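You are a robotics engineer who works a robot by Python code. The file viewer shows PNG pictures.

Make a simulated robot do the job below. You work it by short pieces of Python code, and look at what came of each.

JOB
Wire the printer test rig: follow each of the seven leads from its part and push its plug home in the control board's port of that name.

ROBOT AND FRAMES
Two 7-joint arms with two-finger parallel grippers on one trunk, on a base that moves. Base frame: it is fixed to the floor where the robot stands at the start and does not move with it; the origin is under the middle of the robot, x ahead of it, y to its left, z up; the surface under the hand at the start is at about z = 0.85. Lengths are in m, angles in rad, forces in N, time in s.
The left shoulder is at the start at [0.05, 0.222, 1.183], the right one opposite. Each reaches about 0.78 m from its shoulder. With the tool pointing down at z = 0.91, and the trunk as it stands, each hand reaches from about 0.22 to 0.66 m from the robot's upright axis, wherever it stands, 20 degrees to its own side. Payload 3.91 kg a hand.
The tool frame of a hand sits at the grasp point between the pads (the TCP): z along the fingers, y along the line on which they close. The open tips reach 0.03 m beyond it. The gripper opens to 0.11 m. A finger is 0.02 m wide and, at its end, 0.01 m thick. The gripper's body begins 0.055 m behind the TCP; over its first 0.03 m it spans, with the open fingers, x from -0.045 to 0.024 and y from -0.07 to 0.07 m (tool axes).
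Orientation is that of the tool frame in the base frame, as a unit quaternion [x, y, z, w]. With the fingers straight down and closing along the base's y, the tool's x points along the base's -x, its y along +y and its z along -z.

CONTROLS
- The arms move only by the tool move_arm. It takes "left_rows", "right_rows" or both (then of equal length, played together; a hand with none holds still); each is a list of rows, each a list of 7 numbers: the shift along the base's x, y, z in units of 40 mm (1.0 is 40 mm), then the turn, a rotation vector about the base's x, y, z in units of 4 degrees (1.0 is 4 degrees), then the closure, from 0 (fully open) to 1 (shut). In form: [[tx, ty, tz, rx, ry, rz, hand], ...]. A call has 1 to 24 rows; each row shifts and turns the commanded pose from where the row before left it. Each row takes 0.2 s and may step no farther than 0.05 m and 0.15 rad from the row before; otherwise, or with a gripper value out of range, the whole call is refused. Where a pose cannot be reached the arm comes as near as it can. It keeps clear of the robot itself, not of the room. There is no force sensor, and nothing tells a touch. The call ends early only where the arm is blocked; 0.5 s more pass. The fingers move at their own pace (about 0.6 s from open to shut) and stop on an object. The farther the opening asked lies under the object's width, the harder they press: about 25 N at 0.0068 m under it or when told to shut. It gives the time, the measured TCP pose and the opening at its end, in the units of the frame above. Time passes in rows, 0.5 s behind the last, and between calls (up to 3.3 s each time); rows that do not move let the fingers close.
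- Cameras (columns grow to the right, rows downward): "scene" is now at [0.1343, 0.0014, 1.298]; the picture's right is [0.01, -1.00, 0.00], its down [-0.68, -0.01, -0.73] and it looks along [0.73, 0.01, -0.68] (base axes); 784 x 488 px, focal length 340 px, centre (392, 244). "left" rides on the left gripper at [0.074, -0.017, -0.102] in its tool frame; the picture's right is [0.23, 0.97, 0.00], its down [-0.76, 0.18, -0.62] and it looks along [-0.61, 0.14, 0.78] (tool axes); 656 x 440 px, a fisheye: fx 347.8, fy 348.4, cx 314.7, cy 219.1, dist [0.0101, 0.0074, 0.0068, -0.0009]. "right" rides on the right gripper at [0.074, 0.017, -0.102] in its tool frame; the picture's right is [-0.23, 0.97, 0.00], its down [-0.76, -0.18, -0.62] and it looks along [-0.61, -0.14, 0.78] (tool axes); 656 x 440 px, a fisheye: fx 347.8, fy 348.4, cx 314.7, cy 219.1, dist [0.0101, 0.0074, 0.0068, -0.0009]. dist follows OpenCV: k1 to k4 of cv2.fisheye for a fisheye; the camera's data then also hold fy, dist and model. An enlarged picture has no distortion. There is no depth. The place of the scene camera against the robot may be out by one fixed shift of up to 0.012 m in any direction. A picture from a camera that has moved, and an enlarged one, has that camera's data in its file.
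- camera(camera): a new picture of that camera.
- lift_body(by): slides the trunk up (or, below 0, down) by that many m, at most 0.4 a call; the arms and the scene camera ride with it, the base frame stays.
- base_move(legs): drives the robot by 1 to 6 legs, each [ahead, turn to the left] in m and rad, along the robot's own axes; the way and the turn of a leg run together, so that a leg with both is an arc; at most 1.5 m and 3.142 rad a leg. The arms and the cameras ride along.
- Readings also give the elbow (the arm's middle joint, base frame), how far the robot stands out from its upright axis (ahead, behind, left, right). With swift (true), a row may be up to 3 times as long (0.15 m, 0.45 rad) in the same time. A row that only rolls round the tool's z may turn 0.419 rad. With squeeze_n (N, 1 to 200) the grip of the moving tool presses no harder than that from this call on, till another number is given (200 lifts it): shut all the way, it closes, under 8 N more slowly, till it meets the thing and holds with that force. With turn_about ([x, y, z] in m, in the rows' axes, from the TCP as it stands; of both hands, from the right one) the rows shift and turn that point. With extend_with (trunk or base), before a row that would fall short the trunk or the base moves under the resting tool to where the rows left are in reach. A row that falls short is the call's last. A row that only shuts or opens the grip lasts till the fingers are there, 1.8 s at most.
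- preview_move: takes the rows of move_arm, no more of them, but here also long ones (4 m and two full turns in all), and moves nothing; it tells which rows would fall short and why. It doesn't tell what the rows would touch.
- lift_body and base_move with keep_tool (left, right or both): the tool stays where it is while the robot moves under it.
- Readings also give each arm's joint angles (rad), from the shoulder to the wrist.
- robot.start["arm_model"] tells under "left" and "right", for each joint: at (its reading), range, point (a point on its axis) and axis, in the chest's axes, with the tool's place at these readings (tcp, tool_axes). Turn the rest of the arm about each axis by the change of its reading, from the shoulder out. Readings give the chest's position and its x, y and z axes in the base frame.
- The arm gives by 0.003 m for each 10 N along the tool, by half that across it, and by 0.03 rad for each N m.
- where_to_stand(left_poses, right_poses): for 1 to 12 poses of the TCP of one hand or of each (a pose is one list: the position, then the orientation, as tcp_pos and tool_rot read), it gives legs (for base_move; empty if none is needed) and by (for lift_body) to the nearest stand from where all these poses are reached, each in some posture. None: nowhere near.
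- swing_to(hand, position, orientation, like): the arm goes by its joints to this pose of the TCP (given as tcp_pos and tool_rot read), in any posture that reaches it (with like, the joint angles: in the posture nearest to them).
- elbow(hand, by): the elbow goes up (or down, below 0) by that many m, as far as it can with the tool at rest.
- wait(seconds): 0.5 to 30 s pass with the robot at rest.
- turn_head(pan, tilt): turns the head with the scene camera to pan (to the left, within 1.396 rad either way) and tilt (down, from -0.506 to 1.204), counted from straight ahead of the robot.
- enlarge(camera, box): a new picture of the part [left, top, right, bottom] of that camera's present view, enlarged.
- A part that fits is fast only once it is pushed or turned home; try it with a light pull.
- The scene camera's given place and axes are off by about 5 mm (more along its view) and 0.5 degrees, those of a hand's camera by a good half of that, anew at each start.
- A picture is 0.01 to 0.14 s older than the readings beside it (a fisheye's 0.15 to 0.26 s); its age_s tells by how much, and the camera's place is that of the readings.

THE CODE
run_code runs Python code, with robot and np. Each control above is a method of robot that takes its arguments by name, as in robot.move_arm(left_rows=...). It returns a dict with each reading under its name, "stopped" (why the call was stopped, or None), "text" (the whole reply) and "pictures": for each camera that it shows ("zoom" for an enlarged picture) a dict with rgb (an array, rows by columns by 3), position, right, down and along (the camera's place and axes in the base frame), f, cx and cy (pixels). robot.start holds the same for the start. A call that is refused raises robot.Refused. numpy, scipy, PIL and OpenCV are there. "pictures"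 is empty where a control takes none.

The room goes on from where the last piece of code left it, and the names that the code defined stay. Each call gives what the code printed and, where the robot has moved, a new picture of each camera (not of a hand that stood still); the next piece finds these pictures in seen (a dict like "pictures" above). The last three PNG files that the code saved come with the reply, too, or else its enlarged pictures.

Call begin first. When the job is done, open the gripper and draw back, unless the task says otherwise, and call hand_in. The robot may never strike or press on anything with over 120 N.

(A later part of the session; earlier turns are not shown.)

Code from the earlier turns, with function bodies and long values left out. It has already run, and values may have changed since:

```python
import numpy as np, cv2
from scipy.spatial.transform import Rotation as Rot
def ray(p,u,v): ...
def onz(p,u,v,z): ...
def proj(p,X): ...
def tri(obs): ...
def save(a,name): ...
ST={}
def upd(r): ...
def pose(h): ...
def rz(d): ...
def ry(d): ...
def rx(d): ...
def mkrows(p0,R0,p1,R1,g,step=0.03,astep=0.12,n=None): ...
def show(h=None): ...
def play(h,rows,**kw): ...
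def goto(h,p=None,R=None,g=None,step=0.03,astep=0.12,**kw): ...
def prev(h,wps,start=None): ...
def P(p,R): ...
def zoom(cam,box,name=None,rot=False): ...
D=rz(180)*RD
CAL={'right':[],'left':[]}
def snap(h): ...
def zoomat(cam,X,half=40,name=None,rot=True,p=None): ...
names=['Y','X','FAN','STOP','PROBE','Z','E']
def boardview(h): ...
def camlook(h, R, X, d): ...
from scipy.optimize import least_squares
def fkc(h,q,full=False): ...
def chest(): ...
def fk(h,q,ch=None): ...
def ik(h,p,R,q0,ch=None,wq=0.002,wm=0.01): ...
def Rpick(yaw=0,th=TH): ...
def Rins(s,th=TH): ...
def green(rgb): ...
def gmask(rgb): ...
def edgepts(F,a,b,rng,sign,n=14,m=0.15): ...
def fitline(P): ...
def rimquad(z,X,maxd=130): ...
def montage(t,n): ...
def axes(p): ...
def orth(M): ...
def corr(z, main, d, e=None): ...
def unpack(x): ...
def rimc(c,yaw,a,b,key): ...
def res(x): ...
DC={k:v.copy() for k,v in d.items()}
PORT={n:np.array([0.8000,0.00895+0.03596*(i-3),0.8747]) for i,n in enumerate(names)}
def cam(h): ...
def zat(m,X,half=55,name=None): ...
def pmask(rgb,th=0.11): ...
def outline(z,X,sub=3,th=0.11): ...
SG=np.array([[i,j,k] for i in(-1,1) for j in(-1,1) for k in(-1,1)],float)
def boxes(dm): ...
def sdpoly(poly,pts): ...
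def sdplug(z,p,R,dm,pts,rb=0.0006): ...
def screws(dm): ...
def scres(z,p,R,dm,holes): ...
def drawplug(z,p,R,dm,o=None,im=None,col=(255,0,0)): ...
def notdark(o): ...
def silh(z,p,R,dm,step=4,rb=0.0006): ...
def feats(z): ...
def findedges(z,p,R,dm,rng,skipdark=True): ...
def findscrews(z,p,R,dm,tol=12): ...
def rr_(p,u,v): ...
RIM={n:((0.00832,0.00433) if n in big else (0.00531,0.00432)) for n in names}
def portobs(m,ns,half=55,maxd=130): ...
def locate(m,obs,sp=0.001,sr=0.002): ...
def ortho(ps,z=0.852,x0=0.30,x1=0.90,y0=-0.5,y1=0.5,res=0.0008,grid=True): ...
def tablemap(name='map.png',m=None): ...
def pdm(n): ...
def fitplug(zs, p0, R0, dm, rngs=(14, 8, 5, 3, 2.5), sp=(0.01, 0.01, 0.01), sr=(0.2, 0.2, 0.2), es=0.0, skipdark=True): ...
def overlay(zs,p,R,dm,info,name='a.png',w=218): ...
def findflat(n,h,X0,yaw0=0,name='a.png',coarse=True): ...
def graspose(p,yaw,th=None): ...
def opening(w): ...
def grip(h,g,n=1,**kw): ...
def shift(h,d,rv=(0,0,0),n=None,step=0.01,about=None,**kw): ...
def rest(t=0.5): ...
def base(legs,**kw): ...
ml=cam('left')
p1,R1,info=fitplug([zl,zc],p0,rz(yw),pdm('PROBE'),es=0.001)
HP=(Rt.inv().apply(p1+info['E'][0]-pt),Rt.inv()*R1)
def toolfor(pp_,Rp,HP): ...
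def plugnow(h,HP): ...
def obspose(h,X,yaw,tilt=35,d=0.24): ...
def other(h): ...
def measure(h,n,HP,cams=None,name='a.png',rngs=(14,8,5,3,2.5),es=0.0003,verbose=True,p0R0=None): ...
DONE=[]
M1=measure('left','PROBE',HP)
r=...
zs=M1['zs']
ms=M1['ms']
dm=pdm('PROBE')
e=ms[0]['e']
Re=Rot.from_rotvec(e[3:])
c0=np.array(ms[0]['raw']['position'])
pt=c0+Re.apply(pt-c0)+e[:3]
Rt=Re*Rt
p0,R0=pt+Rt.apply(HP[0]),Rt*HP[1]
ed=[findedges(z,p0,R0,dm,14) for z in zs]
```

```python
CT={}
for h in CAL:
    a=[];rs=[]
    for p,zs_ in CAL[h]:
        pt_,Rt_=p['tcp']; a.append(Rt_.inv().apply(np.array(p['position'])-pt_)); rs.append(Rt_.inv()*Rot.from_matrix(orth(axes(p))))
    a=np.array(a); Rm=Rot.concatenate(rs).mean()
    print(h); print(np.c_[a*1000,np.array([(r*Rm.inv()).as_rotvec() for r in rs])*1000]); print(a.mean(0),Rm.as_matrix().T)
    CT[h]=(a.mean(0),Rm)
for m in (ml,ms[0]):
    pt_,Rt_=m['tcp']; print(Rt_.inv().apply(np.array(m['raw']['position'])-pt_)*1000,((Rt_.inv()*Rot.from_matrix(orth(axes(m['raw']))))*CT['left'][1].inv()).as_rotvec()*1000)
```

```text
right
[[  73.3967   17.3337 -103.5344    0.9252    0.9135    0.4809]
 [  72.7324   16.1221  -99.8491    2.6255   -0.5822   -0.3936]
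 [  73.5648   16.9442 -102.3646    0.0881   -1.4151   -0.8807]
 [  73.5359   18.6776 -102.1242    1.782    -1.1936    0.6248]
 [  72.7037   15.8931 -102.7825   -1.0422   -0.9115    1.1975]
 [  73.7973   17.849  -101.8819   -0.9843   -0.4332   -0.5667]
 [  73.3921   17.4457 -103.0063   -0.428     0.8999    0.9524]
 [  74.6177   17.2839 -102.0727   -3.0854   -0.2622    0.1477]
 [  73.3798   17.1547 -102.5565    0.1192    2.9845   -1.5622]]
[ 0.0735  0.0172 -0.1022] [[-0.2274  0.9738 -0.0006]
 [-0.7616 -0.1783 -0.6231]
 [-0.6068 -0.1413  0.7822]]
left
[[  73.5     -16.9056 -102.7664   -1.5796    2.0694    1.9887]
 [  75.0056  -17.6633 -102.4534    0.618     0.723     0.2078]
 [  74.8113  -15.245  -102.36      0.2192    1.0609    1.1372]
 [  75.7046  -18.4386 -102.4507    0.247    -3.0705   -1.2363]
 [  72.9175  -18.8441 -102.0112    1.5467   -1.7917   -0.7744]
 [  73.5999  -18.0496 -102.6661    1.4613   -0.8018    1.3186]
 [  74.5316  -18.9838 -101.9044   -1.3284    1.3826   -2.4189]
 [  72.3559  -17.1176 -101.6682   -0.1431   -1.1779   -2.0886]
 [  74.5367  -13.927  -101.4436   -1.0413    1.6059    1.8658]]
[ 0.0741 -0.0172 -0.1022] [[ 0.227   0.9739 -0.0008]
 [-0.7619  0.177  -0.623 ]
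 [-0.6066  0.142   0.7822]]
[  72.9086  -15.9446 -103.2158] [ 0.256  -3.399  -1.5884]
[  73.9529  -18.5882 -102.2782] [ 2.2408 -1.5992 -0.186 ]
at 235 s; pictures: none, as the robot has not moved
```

```python
lib9=r'''
def _ct(s): return (np.array([0.0738,0.0172*s,-0.1022]),Rot.from_matrix(orth(np.array([[-0.2272*s,0.9739,-0.0007*s],[-0.7617,-0.1777*s,-0.6230],[-0.6067,-0.1416*s,0.7822]]).T)))
CT={'right':_ct(1),'left':_ct(-1)}
def toolof(m):
    h=m['h']; cp,cR=CT[h]; d=DC[h]
    R=Rot.from_matrix(orth(axes(m)))*(cR*Rot.from_rotvec(d[3:])).inv()
    return np.array(m['position'])-R.apply(cp+cR.apply(d[:3])),R
def withe(raw,h,e):
    o=corr(raw,raw,DC[h],e); o.update(raw=raw,h=h,e=e)
    if h!='scene': o['tcp']=toolof(o)
    return o
def cam(h):
    p=robot.camera(camera=h)['pictures'][h]; e=np.zeros(6)
    if h!='scene':
        pt,Rt=pose(h); cp,cR=CT[h]
        e=0.5*np.r_[pt+Rt.apply(cp)-np.array(p['position']),((Rt*cR)*Rot.from_matrix(orth(axes(p))).inv()).as_rotvec()]
    return withe(p,h,e)
def locate(m,obs,sp=0.0007,sr=0.0015):
    if m['h']=='scene': sp,sr=0.002,0.004
    def f(e):
        out=[]
        for n,z,q,key in obs:
            zz=corr(z['rawz'],m['raw'],DC[m['h']],e); out.append((proj(zz,rimc(PORT[n],0,*RIM[n],key))-q).ravel()/0.4)
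        out.append((e-m['e'])/np.array([sp]*3+[sr]*3)); return np.concatenate(out)
    s=least_squares(f,m['e'],loss='soft_l1',x_scale=0.001)
    o=withe(m['raw'],m['h'],s.x); o['rms']=round(float(np.sqrt(np.mean(s.fun[:-6]**2))*0.4),2) if len(obs) else None
    o['de']=s.x-m['e']; return o
def measure(h,n,HP,cams=None,name='a.png',rngs=(12,8,5,3,2.5),es=0.0002,verbose=True,p0R0=None):
    cams=cams or [h,other(h)]; zs=[]; dm=pdm(n); ms=[]
    for c in cams:
        m=cam(c); ob=portobs(m,[k for k in names if k not in DONE],45 if c=='scene' else 55)
        m2=locate(m,ob); ms.append(m2)
        if verbose: print(' ',c,[o[0] for o in ob],'de',np.round(m2['de']*1000,1),'rms',m2['rms'])
    pt,Rt=ms[0]['tcp'] if cams[0]==h else pose(h)
    p0,R0=(pt+Rt.apply(HP[0]),Rt*HP[1]) if p0R0 is None else p0R0
    for m2 in ms: zs.append(zat(m2,p0-R0.apply([0.002,0,0]),45 if m2['h']=='scene' else 55))
    p,R,info=fitplug(zs,p0,R0,dm,rngs,sp=(0.003,)*3,sr=(0.06,)*3,es=es)
    overlay(zs,p,R,dm,info,name)
    HPn=(Rt.inv().apply(p-pt),Rt.inv()*R)
    s=1 if R.apply([0,0,1])[1]>0 else -1; Rg=rz(90*s)*ry(90)
    rv=(Rg*R.inv()).as_rotvec(); tip=p+R.apply([dm[3],0,0])
    if verbose:
        print('  fit',{k:info[k] for k in('n','ns','med','inl')},'E',np.round(info['E'].ravel()*1000,2))
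        print('  in-hand change mm',np.round((HPn[0]-HP[0])*1000,2),'deg',np.round(np.degrees((HPn[1]*HP[1].inv()).as_rotvec()),2))
    print(' tip-port mm',np.round((tip-PORT[n])*1000,2),'shoulder',np.round((p-PORT[n])*1000,2),'turn needed deg',np.round(np.degrees(rv),2))
    return dict(p=p,R=R,tip=tip,rv=rv,HP=HPn,zs=zs,info=info,pt=pt,ms=ms)
def screws(dm,side=1):
    k=4 if dm[1]>0.015 else 2
    return np.array([[dm[6],(i-(k-1)/2)*dm[7],s*(dm[2]/2+dm[8])] for s in (1,-1) for i in range(k)])
def visscrews(z,p,R,dm):
    S=screws(dm); k=len(S)//2
    return S[:k] if R.apply([0,0,1])@(z['position']-p)>0 else S[k:]
def scres(z,p,R,dm,holes):
    if len(holes)==0: return np.zeros(0)
    uv=proj(z,p+R.apply(visscrews(z,p,R,dm))); dd=holes[:,None]-uv[None]; k=np.linalg.norm(dd,axis=2).argmin(1)
    return dd[np.arange(len(holes)),k].ravel()
def findscrews(z,p,R,dm,tol=12):
    A,F=feats(z); n=R.apply([0,0,1]); v=z['position']-p; cs=abs(n@v)/np.linalg.norm(v)
    if cs<0.3: return np.zeros((0,2))
    m=(F<0.08).astype(np.uint8); nl,lab,st,ce=cv2.connectedComponentsWithStats(m,connectivity=4)
    uv=proj(z,p+R.apply(visscrews(z,p,R,dm))); px=z['f']/np.linalg.norm(v); ar=np.pi*(0.0013*px)**2*cs
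    return np.array([ce[i] for i in range(1,nl) if 0.4*ar<st[i,4]<1.8*ar and np.linalg.norm(uv-ce[i],axis=1).min()<tol]).reshape(-1,2)
'''
open('lib9.py','w').write(lib9); exec(lib9)
pt_,Rt_=toolof(ml); HP=(Rt_.inv().apply(p1+info['E'][0]-pt_),Rt_.inv()*R1); print(HP[0])
M1=measure('left','PROBE',HP,rngs=(16,12,8,5,3,2.5))
```

```text
[ 0.0039 -0.0005  0.0385]
  left ['STOP', 'PROBE', 'Z', 'E'] de [ 1.  -0.5  0.1 -0.9 -0.4 -0.1] rms 0.32
  right ['X', 'FAN', 'STOP', 'PROBE', 'Z', 'E'] de [-0.4 -0.4  0.4 -0.4 -2.7  0.6] rms 0.43
  fit {'n': [84, 84], 'ns': [2, 2], 'med': 0.24, 'inl': 144} E [-0.01  0.    0.08  0.01 -0.   -0.08]
  in-hand change mm [ 0.37 -0.1  -0.57] deg [-0.51  0.16 -0.56]
 tip-port mm [ 1.05 -0.41 31.94] shoulder [ 1.07 -0.38 40.14] turn needed deg [ 0.22 -0.11 -0.94]
at 235 s; pictures: a.png
```

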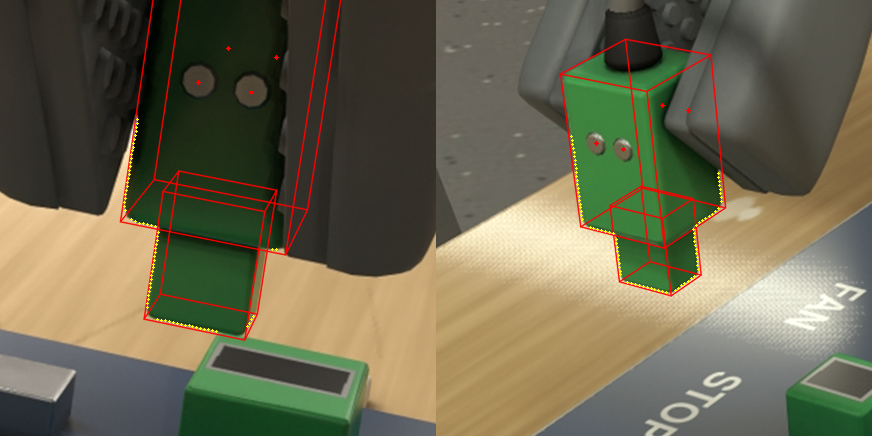

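```python
def correct(h,n,M,zt,rot=True,step=0.006):
    d=PORT[n]+[0,0,zt]-M['tip']; rv=M['rv'] if rot else np.zeros(3)
    # turn about the nose: give the TCP the matching shift
    d=d+(Rot.from_rotvec(rv).apply(M['pt']-M['tip'])-(M['pt']-M['tip']))
    r=shift(h,d,rv,step=step); rest(); return r
HP=M1['HP']
correct('left','PROBE',M1,0.003)
M1=measure('left','PROBE',HP)
```

```text
left ['FAN', 'STOP', 'PROBE'] de [-0.  -0.9  0.5 -0.9 -0.2  0.7] rms 0.4
  right ['X', 'Z', 'E'] de [-0.4 -0.5  0.6 -0.3 -1.9  0.9] rms 0.29
  fit {'n': [54, 23], 'ns': [2, 2], 'med': 0.18, 'inl': 71} E [-0.01 -0.02  0.01  0.01  0.02 -0.01]
  in-hand change mm [ 0.35 -0.15 -0.31] deg [0.87 2.5  0.36]
 tip-port mm [ 0.98 -0.74  3.  ] shoulder [ 0.94 -0.35 11.19] turn needed deg [2.76 0.25 0.85]
at 237 s; pictures: scene, left, a.png
```

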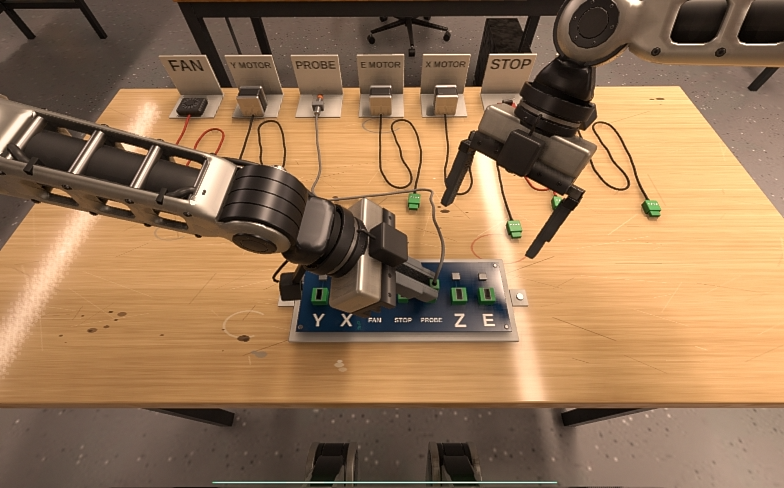

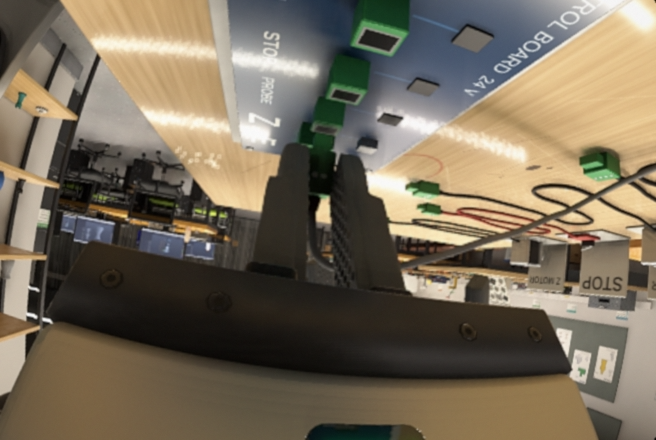

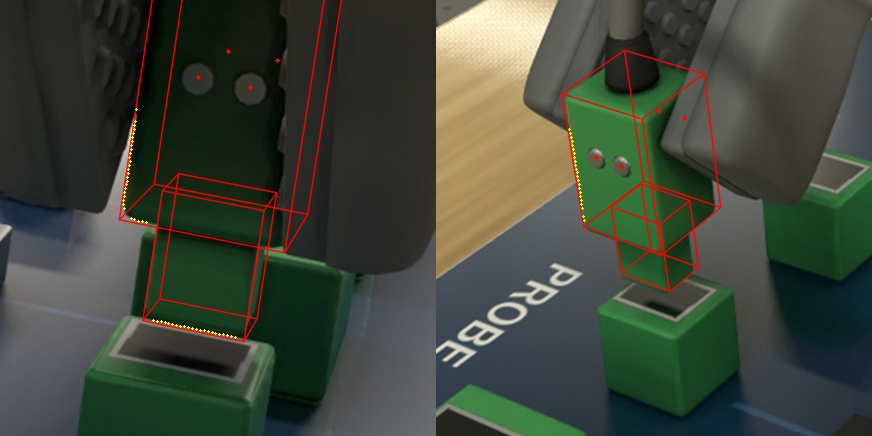

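```python
lib10=r'''
OCC=[]   # occluding boxes: (centre, Rot, half sizes)
def fingers(pt,Rt,w):
    return [(pt+Rt.apply([0,s*(w/2+0.0055),-0.01]),Rt,np.array([0.0108,0.0062,0.0408])) for s in(-1,1)]
def hidden(o,X):
    hid=np.zeros(len(X),bool)
    for c,R,hs in OCC:
        a=R.inv().apply(o-c); b=R.inv().apply(X-c); d=b-a; d=np.where(np.abs(d)<1e-12,1e-12,d)
        t1=(-hs-a)/d;t2=(hs-a)/d; tn=np.minimum(t1,t2).max(1); tf=np.maximum(t1,t2).min(1)
        hid|=(tn<tf)&(tn<1.0)&(tf>0)
    return hid
def silh(z,p,R,dm,step=4,rb=0.0006):
    pts=[];ns=[];X3=[]
    for c,hs in boxes(dm):
        X=p+R.apply(c+SG*(hs-rb)); uv=proj(z,X); idx=cv2.convexHull(uv.astype(np.float32),returnPoints=False)[:,0]
        poly=uv[idx]; X=X[idx]; r=rb*z['f']/((p+R.apply(c)-z['position'])@z['along']); cen=poly.mean(0)
        for a,b,A,B in zip(poly,np.roll(poly,-1,0),X,np.roll(X,-1,0)):
            L=np.linalg.norm(b-a)
            if L<8: continue
            nv=np.array([b[1]-a[1],a[0]-b[0]])/L
            if nv@(a-cen)<0: nv=-nv
            for t in np.arange(2,L-1,step): pts.append(a+(b-a)*t/L+nv*r); ns.append(nv); X3.append(A+(B-A)*t/L+(z['right']*nv[0]+z['down']*nv[1])*rb)
    pts=np.array(pts);ns=np.array(ns);X3=np.array(X3)
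    k=sdplug(z,p,R,dm,pts+ns*4)>3.5
    H,W=z['rgb'].shape[:2]; k&=(pts[:,0]>12)&(pts[:,0]<W-12)&(pts[:,1]>12)&(pts[:,1]<H-12)
    k&=~hidden(z['position'],X3)
    L_=R.inv().apply(X3-p); k&=~((L_[:,0]<-dm[0]+0.002)&(np.abs(L_[:,1])<0.0045))
    return pts[k],ns[k]
def measure(h,n,HP,cams=None,name='a.png',rngs=(12,8,5,3,2.5),es=0.0002,verbose=True,p0R0=None,sp=0.003,sr=0.06):
    global OCC
    cams=cams or [h,other(h)]; zs=[]; dm=pdm(n); ms=[]
    for c in cams:
        m=cam(c); ob=portobs(m,[k for k in names if k not in DONE],45 if c=='scene' else 55)
        m2=locate(m,ob); ms.append(m2)
        if verbose: print(' ',c,[o[0] for o in ob],'de',np.round(m2['de']*1000,1),'rms',m2['rms'])
    pt,Rt=ms[0]['tcp'] if cams[0]==h else pose(h)
    p0,R0=(pt+Rt.apply(HP[0]),Rt*HP[1]) if p0R0 is None else p0R0
    for m2 in ms: zs.append(zat(m2,p0-R0.apply([0.002,0,0]),45 if m2['h']=='scene' else 55))
    OCC=fingers(pt,Rt,max(dm[1],ST[h+'_width']))
    p,R,info=fitplug(zs,p0,R0,dm,rngs,sp=(sp,)*3,sr=(sr,)*3,es=es,skipdark=False); OCC=[]
    overlay(zs,p,R,dm,info,name)
    HPn=(Rt.inv().apply(p-pt),Rt.inv()*R)
    s=1 if R.apply([0,0,1])[1]>0 else -1; Rg=rz(90*s)*ry(90)
    rv=(Rg*R.inv()).as_rotvec(); tip=p+R.apply([dm[3],0,0])
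    if verbose:
        print('  fit',{k:info[k] for k in('n','ns','med','inl')},'E',np.round(info['E'].ravel()*1000,2))
        print('  in-hand change mm',np.round((HPn[0]-HP[0])*1000,2),'deg',np.round(np.degrees((HPn[1]*HP[1].inv()).as_rotvec()),2))
    print(' tip-port mm',np.round((tip-PORT[n])*1000,2),'shoulder',np.round((p-PORT[n])*1000,2),'turn needed deg',np.round(np.degrees(rv),2))
    return dict(p=p,R=R,tip=tip,rv=rv,HP=HPn,zs=zs,info=info,pt=pt,ms=ms)
'''
open('lib10.py','w').write(lib10); exec(lib10)
M1=measure('left','PROBE',HP)
def portview(M,n,name='b.png'):
    t=[]
    for m in M['ms']:
        z=zat(m,PORT[n]+[0,0,0.003],35); im=z['rgb'].copy()
        a,b=RIM[n]; uv=proj(z,rimc(PORT[n],0,a,b,[(0,0),(0,1),(1,1),(1,0)])); 
        for u in uv: cv2.circle(im,tuple(np.round(u).astype(int).tolist()),2,(255,0,0),-1)
        t.append(im[::-1,::-1] if m['h']!='scene' else cv2.resize(im[:,148:636],(656,656)))
    save(np.hstack(t),name)
portview(M1,'PROBE')
```

```text
left ['FAN', 'STOP', 'PROBE'] de [-0.1 -0.9  0.5 -1.  -0.4  0.6] rms 0.41
  right ['X', 'Z', 'E'] de [-0.4 -0.5  0.6 -0.3 -1.7  1. ] rms 0.29
  fit {'n': [32, 92], 'ns': [2, 2], 'med': 0.29, 'inl': 94} E [-0.02 -0.    0.02  0.02  0.   -0.02]
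  in-hand change mm [ 0.12 -0.03  0.28] deg [-0.06 -0.01  0.28]
 tip-port mm [0.78 0.19 2.73] shoulder [ 0.83  0.22 10.93] turn needed deg [ 0.24 -0.33  0.17]
at 237 s; pictures: a.png, b.png
```

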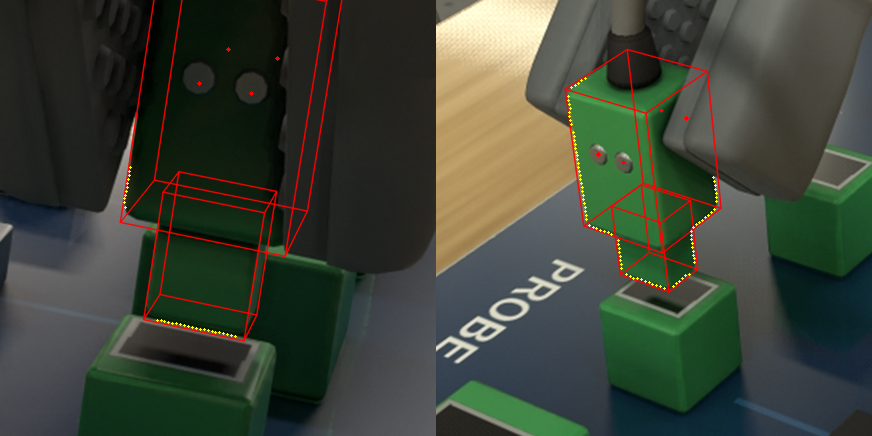

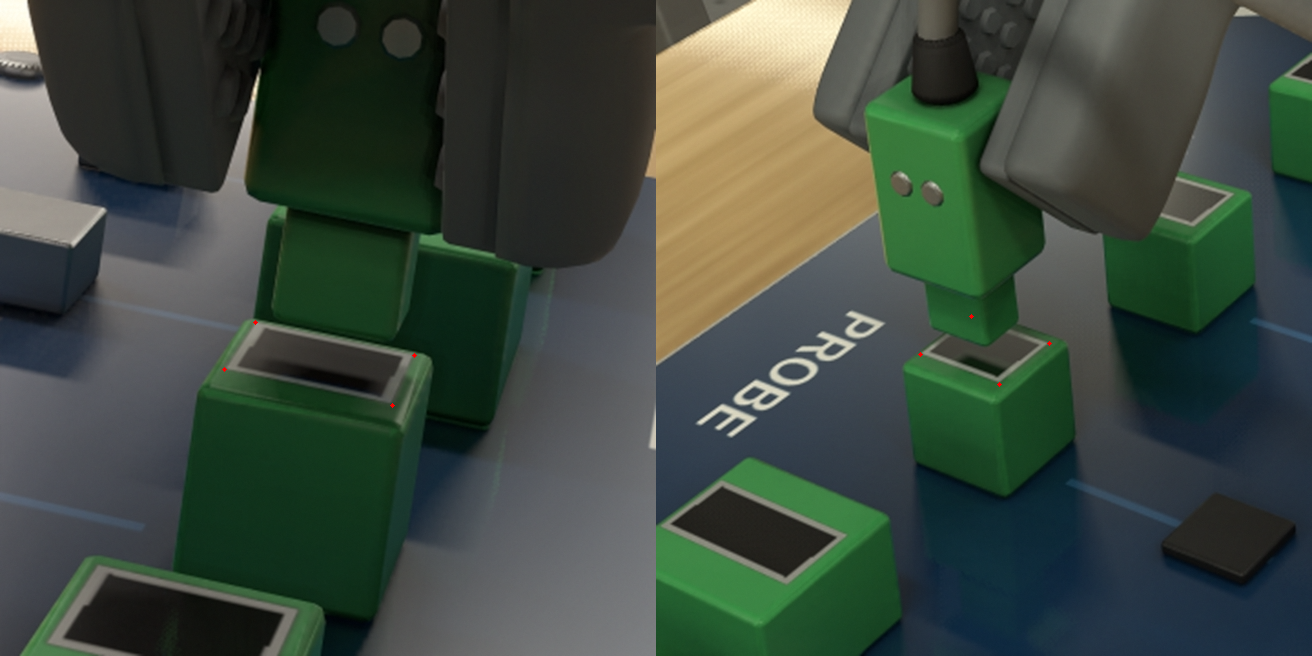

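```python
correct('left','PROBE',M1,0.0013,rot=False)
M1=measure('left','PROBE',HP,sp=0.001,sr=0.015)
portview(M1,'PROBE')
```

```text
left ['FAN', 'STOP', 'PROBE'] de [ 0.4 -1.6  0.4  2.2 -0.5  0.3] rms 1.3
  right ['X', 'Z', 'E'] de [-0.4 -0.5  0.6 -0.3 -2.2  0.9] rms 0.28
  fit {'n': [62, 90], 'ns': [2, 2], 'med': 0.41, 'inl': 114} E [ 0.01  0.    0.06 -0.01  0.01 -0.06]
  in-hand change mm [-0.16  0.16  0.3 ] deg [-0.56  0.04 -0.06]
 tip-port mm [-0.53  0.35  2.12] shoulder [-0.46  0.37 10.32] turn needed deg [ 0.17 -0.46 -0.38]
at 238 s; pictures: scene, a.png, b.png
```

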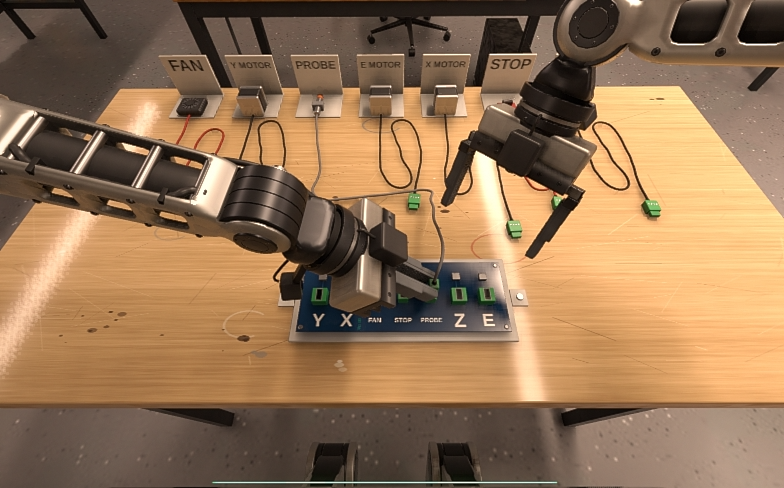

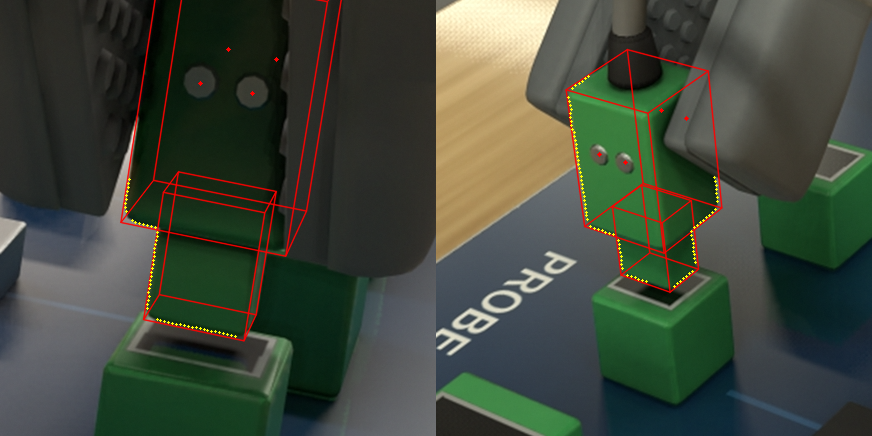

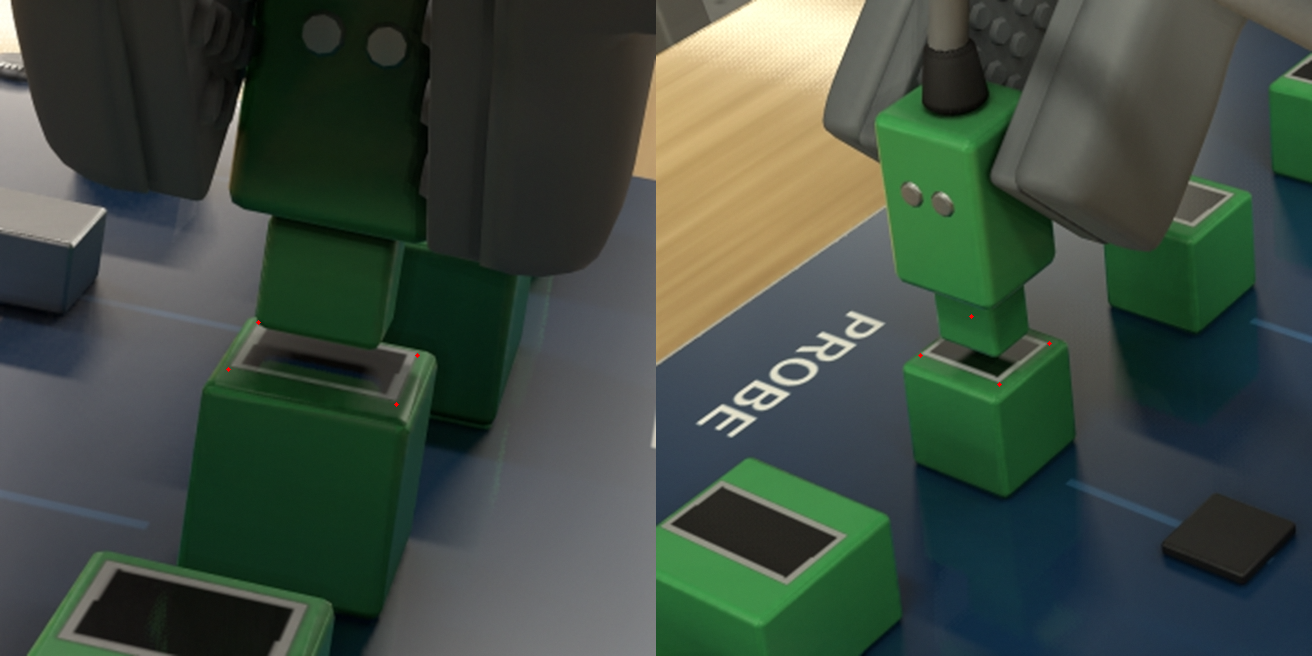

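```python
shift('left',[0.0003,-0.0003,-0.0046],step=0.0012); rest()
M1=measure('left','PROBE',HP,sp=0.001,sr=0.015)
portview(M1,'PROBE')
```

```text
left ['FAN', 'STOP'] de [ 0.2 -1.   0.5  0.6  0.1 -2. ] rms 0.07
  right ['X', 'Z', 'E'] de [-0.4 -0.5  0.6 -0.4 -2.   0.9] rms 0.3
  fit {'n': [38, 74], 'ns': [2, 2], 'med': 0.43, 'inl': 74} E [ 0.   -0.02  0.07 -0.01  0.03 -0.08]
  in-hand change mm [-0.23  0.1   0.36] deg [-0.35 -0.2   0.14]
 tip-port mm [ 0.03  0.04 -1.45] shoulder [0.1  0.01 6.75] turn needed deg [-0.16 -0.45 -0.1 ]
at 239 s; pictures: scene, left, a.png, b.png
```

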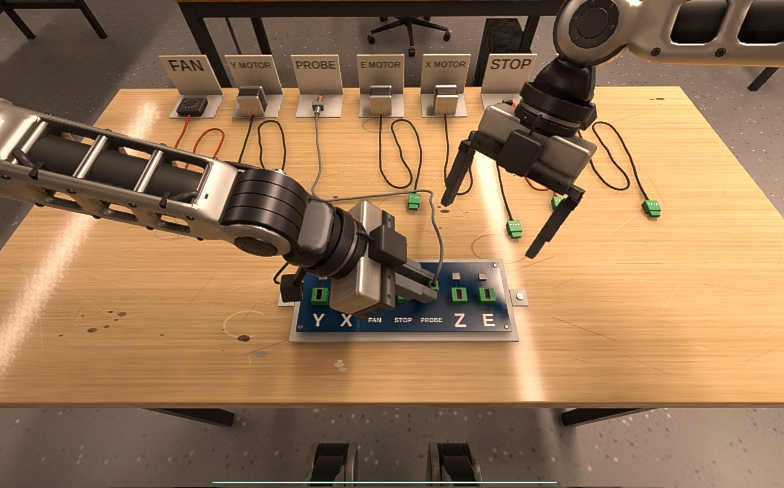

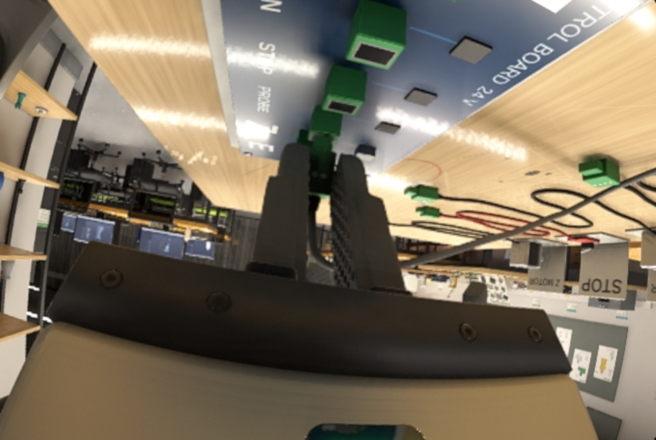

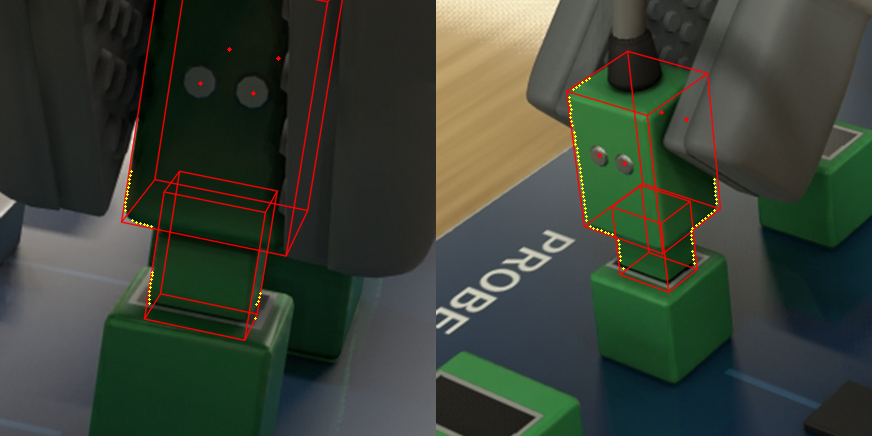

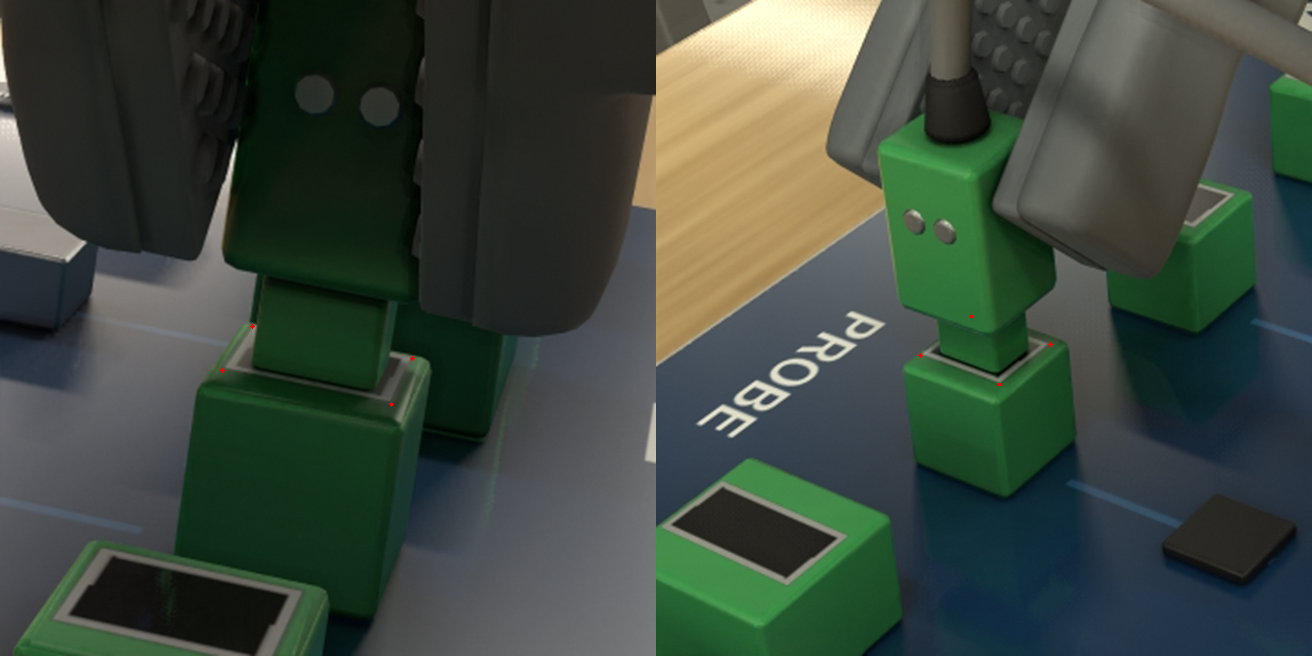

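```python
shift('left',[0,0,-0.0068],step=0.0012); rest()
M1=measure('left','PROBE',HP,sp=0.001,sr=0.015)
portview(M1,'PROBE')
```

```text
left ['FAN', 'STOP'] de [-0.6 -1.  -0.1 -0.3 -0.3 -0.2] rms 0.13
  right ['X', 'Z', 'E'] de [-0.4 -0.5  0.7  0.  -1.8  0.8] rms 0.3
  fit {'n': [36, 57], 'ns': [2, 2], 'med': 0.32, 'inl': 67} E [ 0.02 -0.01  0.05 -0.03  0.02 -0.05]
  in-hand change mm [-0.12  0.12  0.17] deg [-0.35  0.13  0.21]
 tip-port mm [ 0.   -0.09 -4.  ] shoulder [ 0.1  -0.14  4.2 ] turn needed deg [-0.37 -0.7  -0.01]
at 241 s; pictures: scene, a.png, b.png
```

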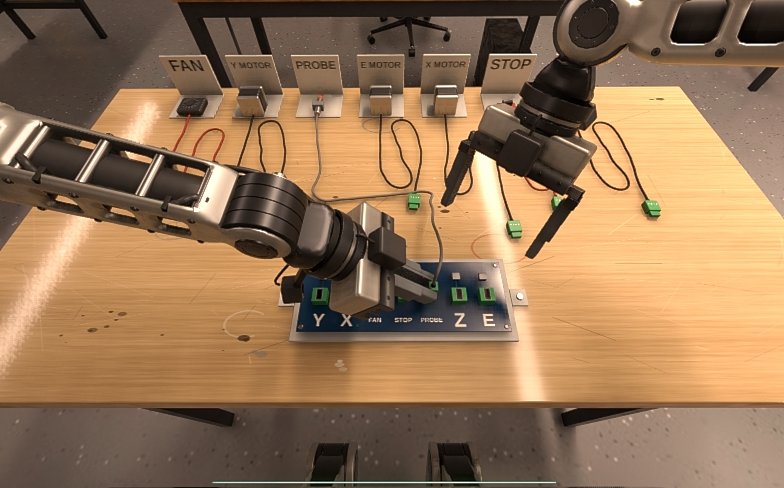

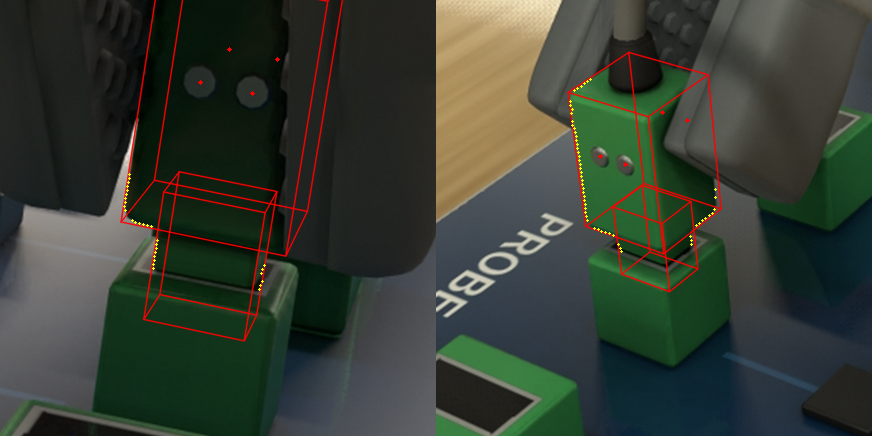

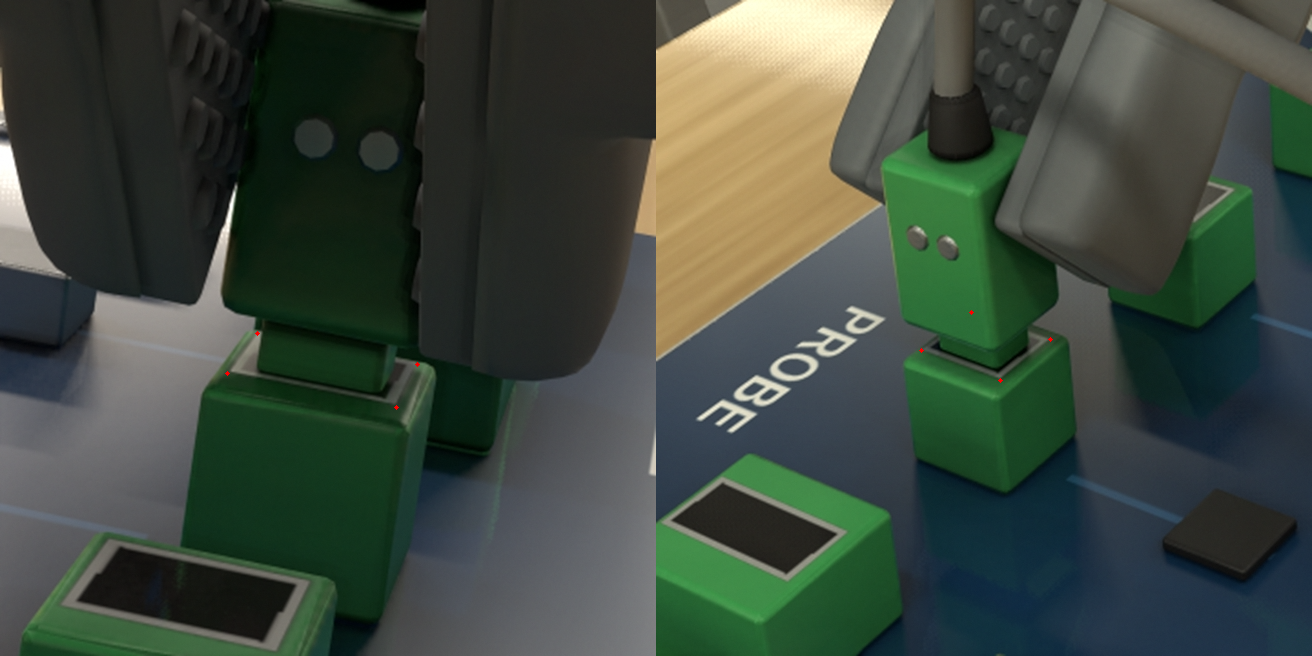

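```python
shift('left',[0,0,-0.0035],step=0.0008); rest()
M1=measure('left','PROBE',HP,sp=0.001,sr=0.03)
portview(M1,'PROBE'); show('left')
```

```text
left ['FAN', 'STOP'] de [ 0.3 -0.4 -0.2  2.3 -0.1  0.5] rms 0.17
  right ['X', 'Z', 'E'] de [-0.4 -0.5  0.7  0.1 -1.6  0.9] rms 0.32
  fit {'n': [14, 36], 'ns': [1, 2], 'med': 0.2, 'inl': 46} E [ 0.05  0.03  0.05 -0.05 -0.02 -0.05]
  in-hand change mm [-0.17  0.11  0.05] deg [0.58 1.27 0.45]
 tip-port mm [ 0.1  -0.4  -8.01] shoulder [ 0.1  -0.27  0.19] turn needed deg [0.91 0.03 0.84]
left p [0.7999 0.021  0.9043] z [-0.0066  0.7121 -0.702 ] y [-0.9999  0.0048  0.0143] w 0.0119 q [ 1.41  0.61 -1.98  2.15  1.05 -0.45  0.14] elb [0.8032, -0.3828, 1.1377]
at 243 s; pictures: scene, left, a.png, b.png
```

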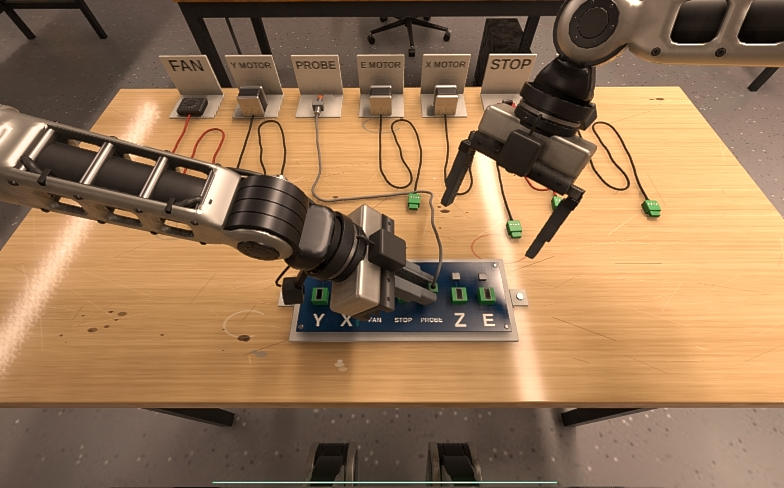

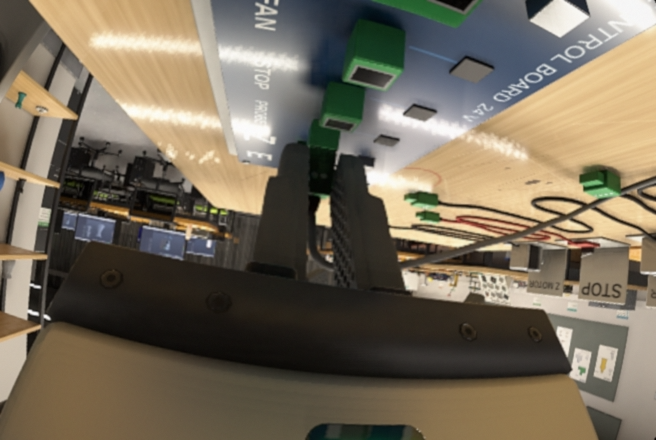

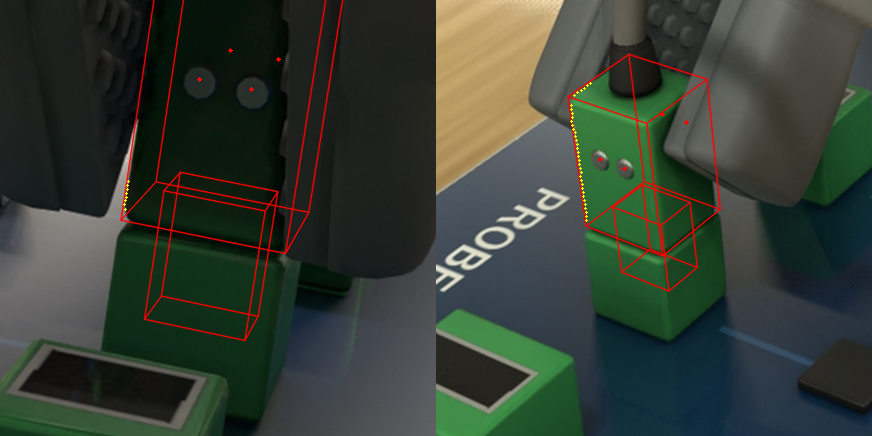

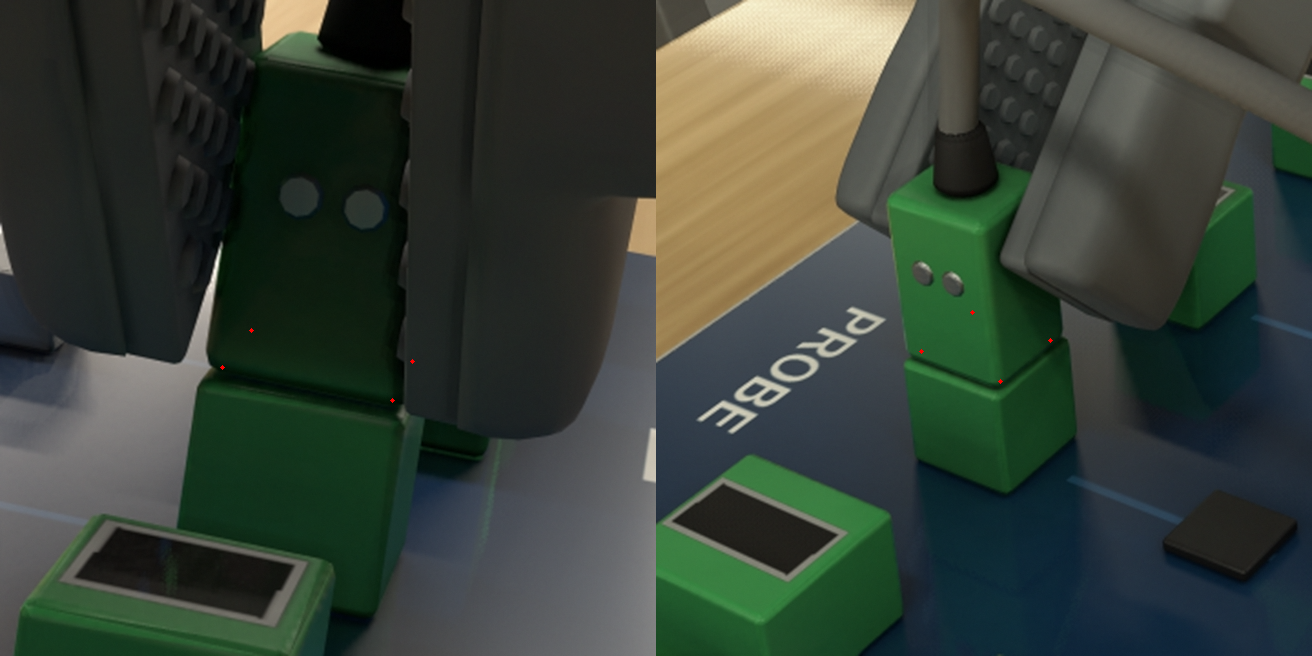

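```python
shift('left',[0,0,-0.0015],step=0.0008); rest()
Ma=measure('left','PROBE',HP,sp=0.001,sr=0.01,verbose=False); show('left')
shift('left',[0,0,0.0062],step=0.0016); rest()
Mb=measure('left','PROBE',HP,sp=0.001,sr=0.01,verbose=False); show('left')
shift('left',[0,0,0.0015],step=0.0008); rest()
Mc=measure('left','PROBE',HP,sp=0.001,sr=0.01,verbose=False); show('left')
portview(Mc,'PROBE')
```

```text
tip-port mm [-0.06 -0.08 -8.2 ] shoulder [-0.   -0.14  0.  ] turn needed deg [-0.39 -0.43  0.3 ]
left p [0.7999 0.0208 0.904 ] z [-0.0073  0.7179 -0.6962] y [-0.9999  0.0055  0.0161] w 0.0119 q [ 1.41  0.62 -1.98  2.15  1.05 -0.44  0.13] elb [0.8019, -0.3845, 1.1354]
 tip-port mm [-0.05 -0.18 -8.19] shoulder [ 0.01 -0.12  0.01] turn needed deg [ 0.37 -0.43  0.2 ]
left p [0.7999 0.0212 0.9044] z [-0.0085  0.709  -0.7052] y [-0.9999  0.0029  0.015 ] w 0.0119 q [ 1.41  0.61 -1.98  2.15  1.05 -0.46  0.14] elb [0.8006, -0.3809, 1.137]
 tip-port mm [-0.11 -0.14 -8.01] shoulder [-0.06 -0.04  0.19] turn needed deg [ 0.71 -0.32  0.13]
left p [0.7999 0.0214 0.9046] z [-0.0067  0.704  -0.7102] y [-0.9999  0.0049  0.0142] w 0.0119 q [ 1.41  0.61 -1.97  2.15  1.05 -0.47  0.14] elb [0.8016, -0.3847, 1.1379]
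at 247 s; pictures: scene, a.png, b.png
```

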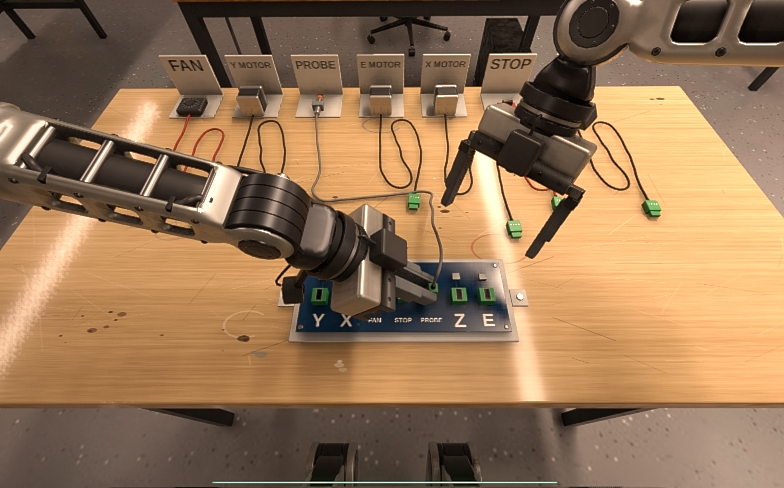

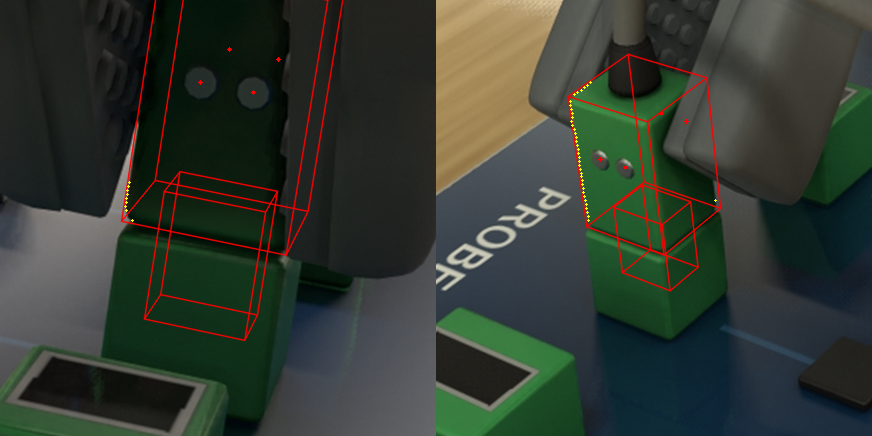

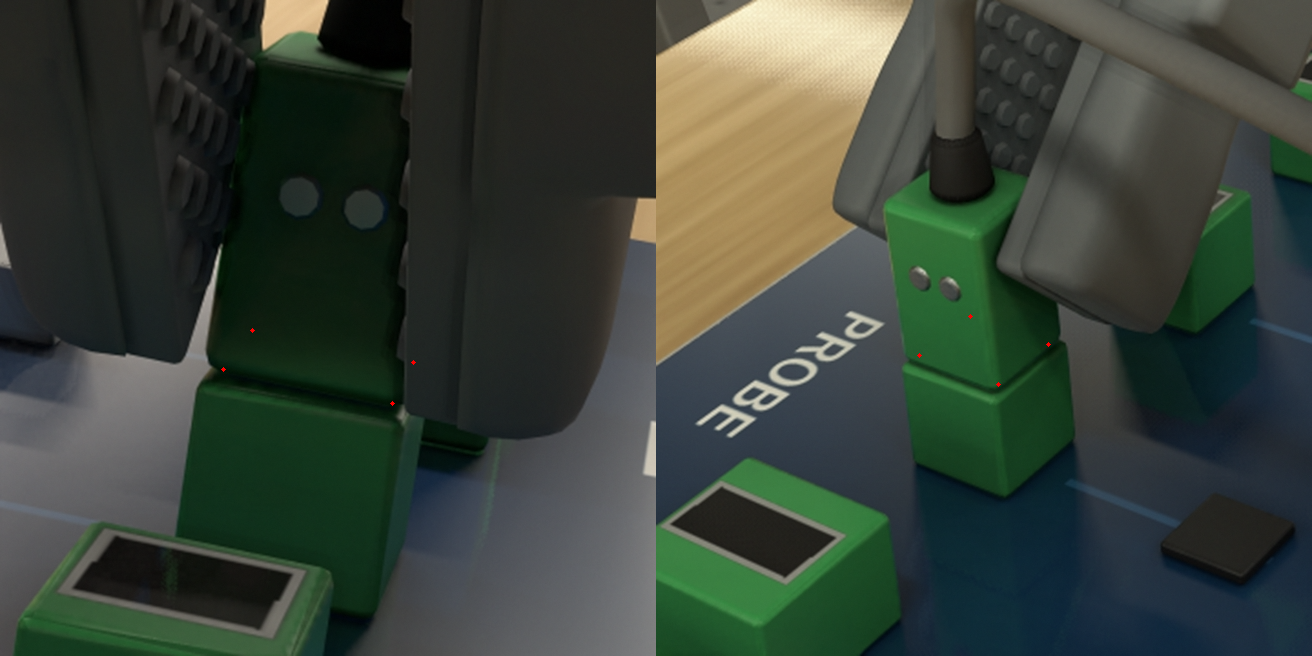

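```python
shift('left',[0,0,-0.005],step=0.0016)
shift('left',[0,0,0.003],step=0.0016)
grip('left',opening(0.026)); rest()
t=pose('left')[1].apply([0,0,1])
shift('left',-t*0.05,step=0.008); rest()
DONE=['PROBE']
mr=cam('right'); zat(mr,PORT['PROBE']+[-0.02,0,0.02],110,'a.png')
goto('left',[0.80,-0.15,1.03],step=0.02)
goto('left',[0.80,-0.30,1.08],D)
goto('right',[0.72,0.25,1.04],rz(70)*ry(10)*D); goto('right',[0.78,0.32,1.08],D); rest()
tablemap();
```

```text
at 263 s; pictures: scene, right, left, a.png, map.png
```

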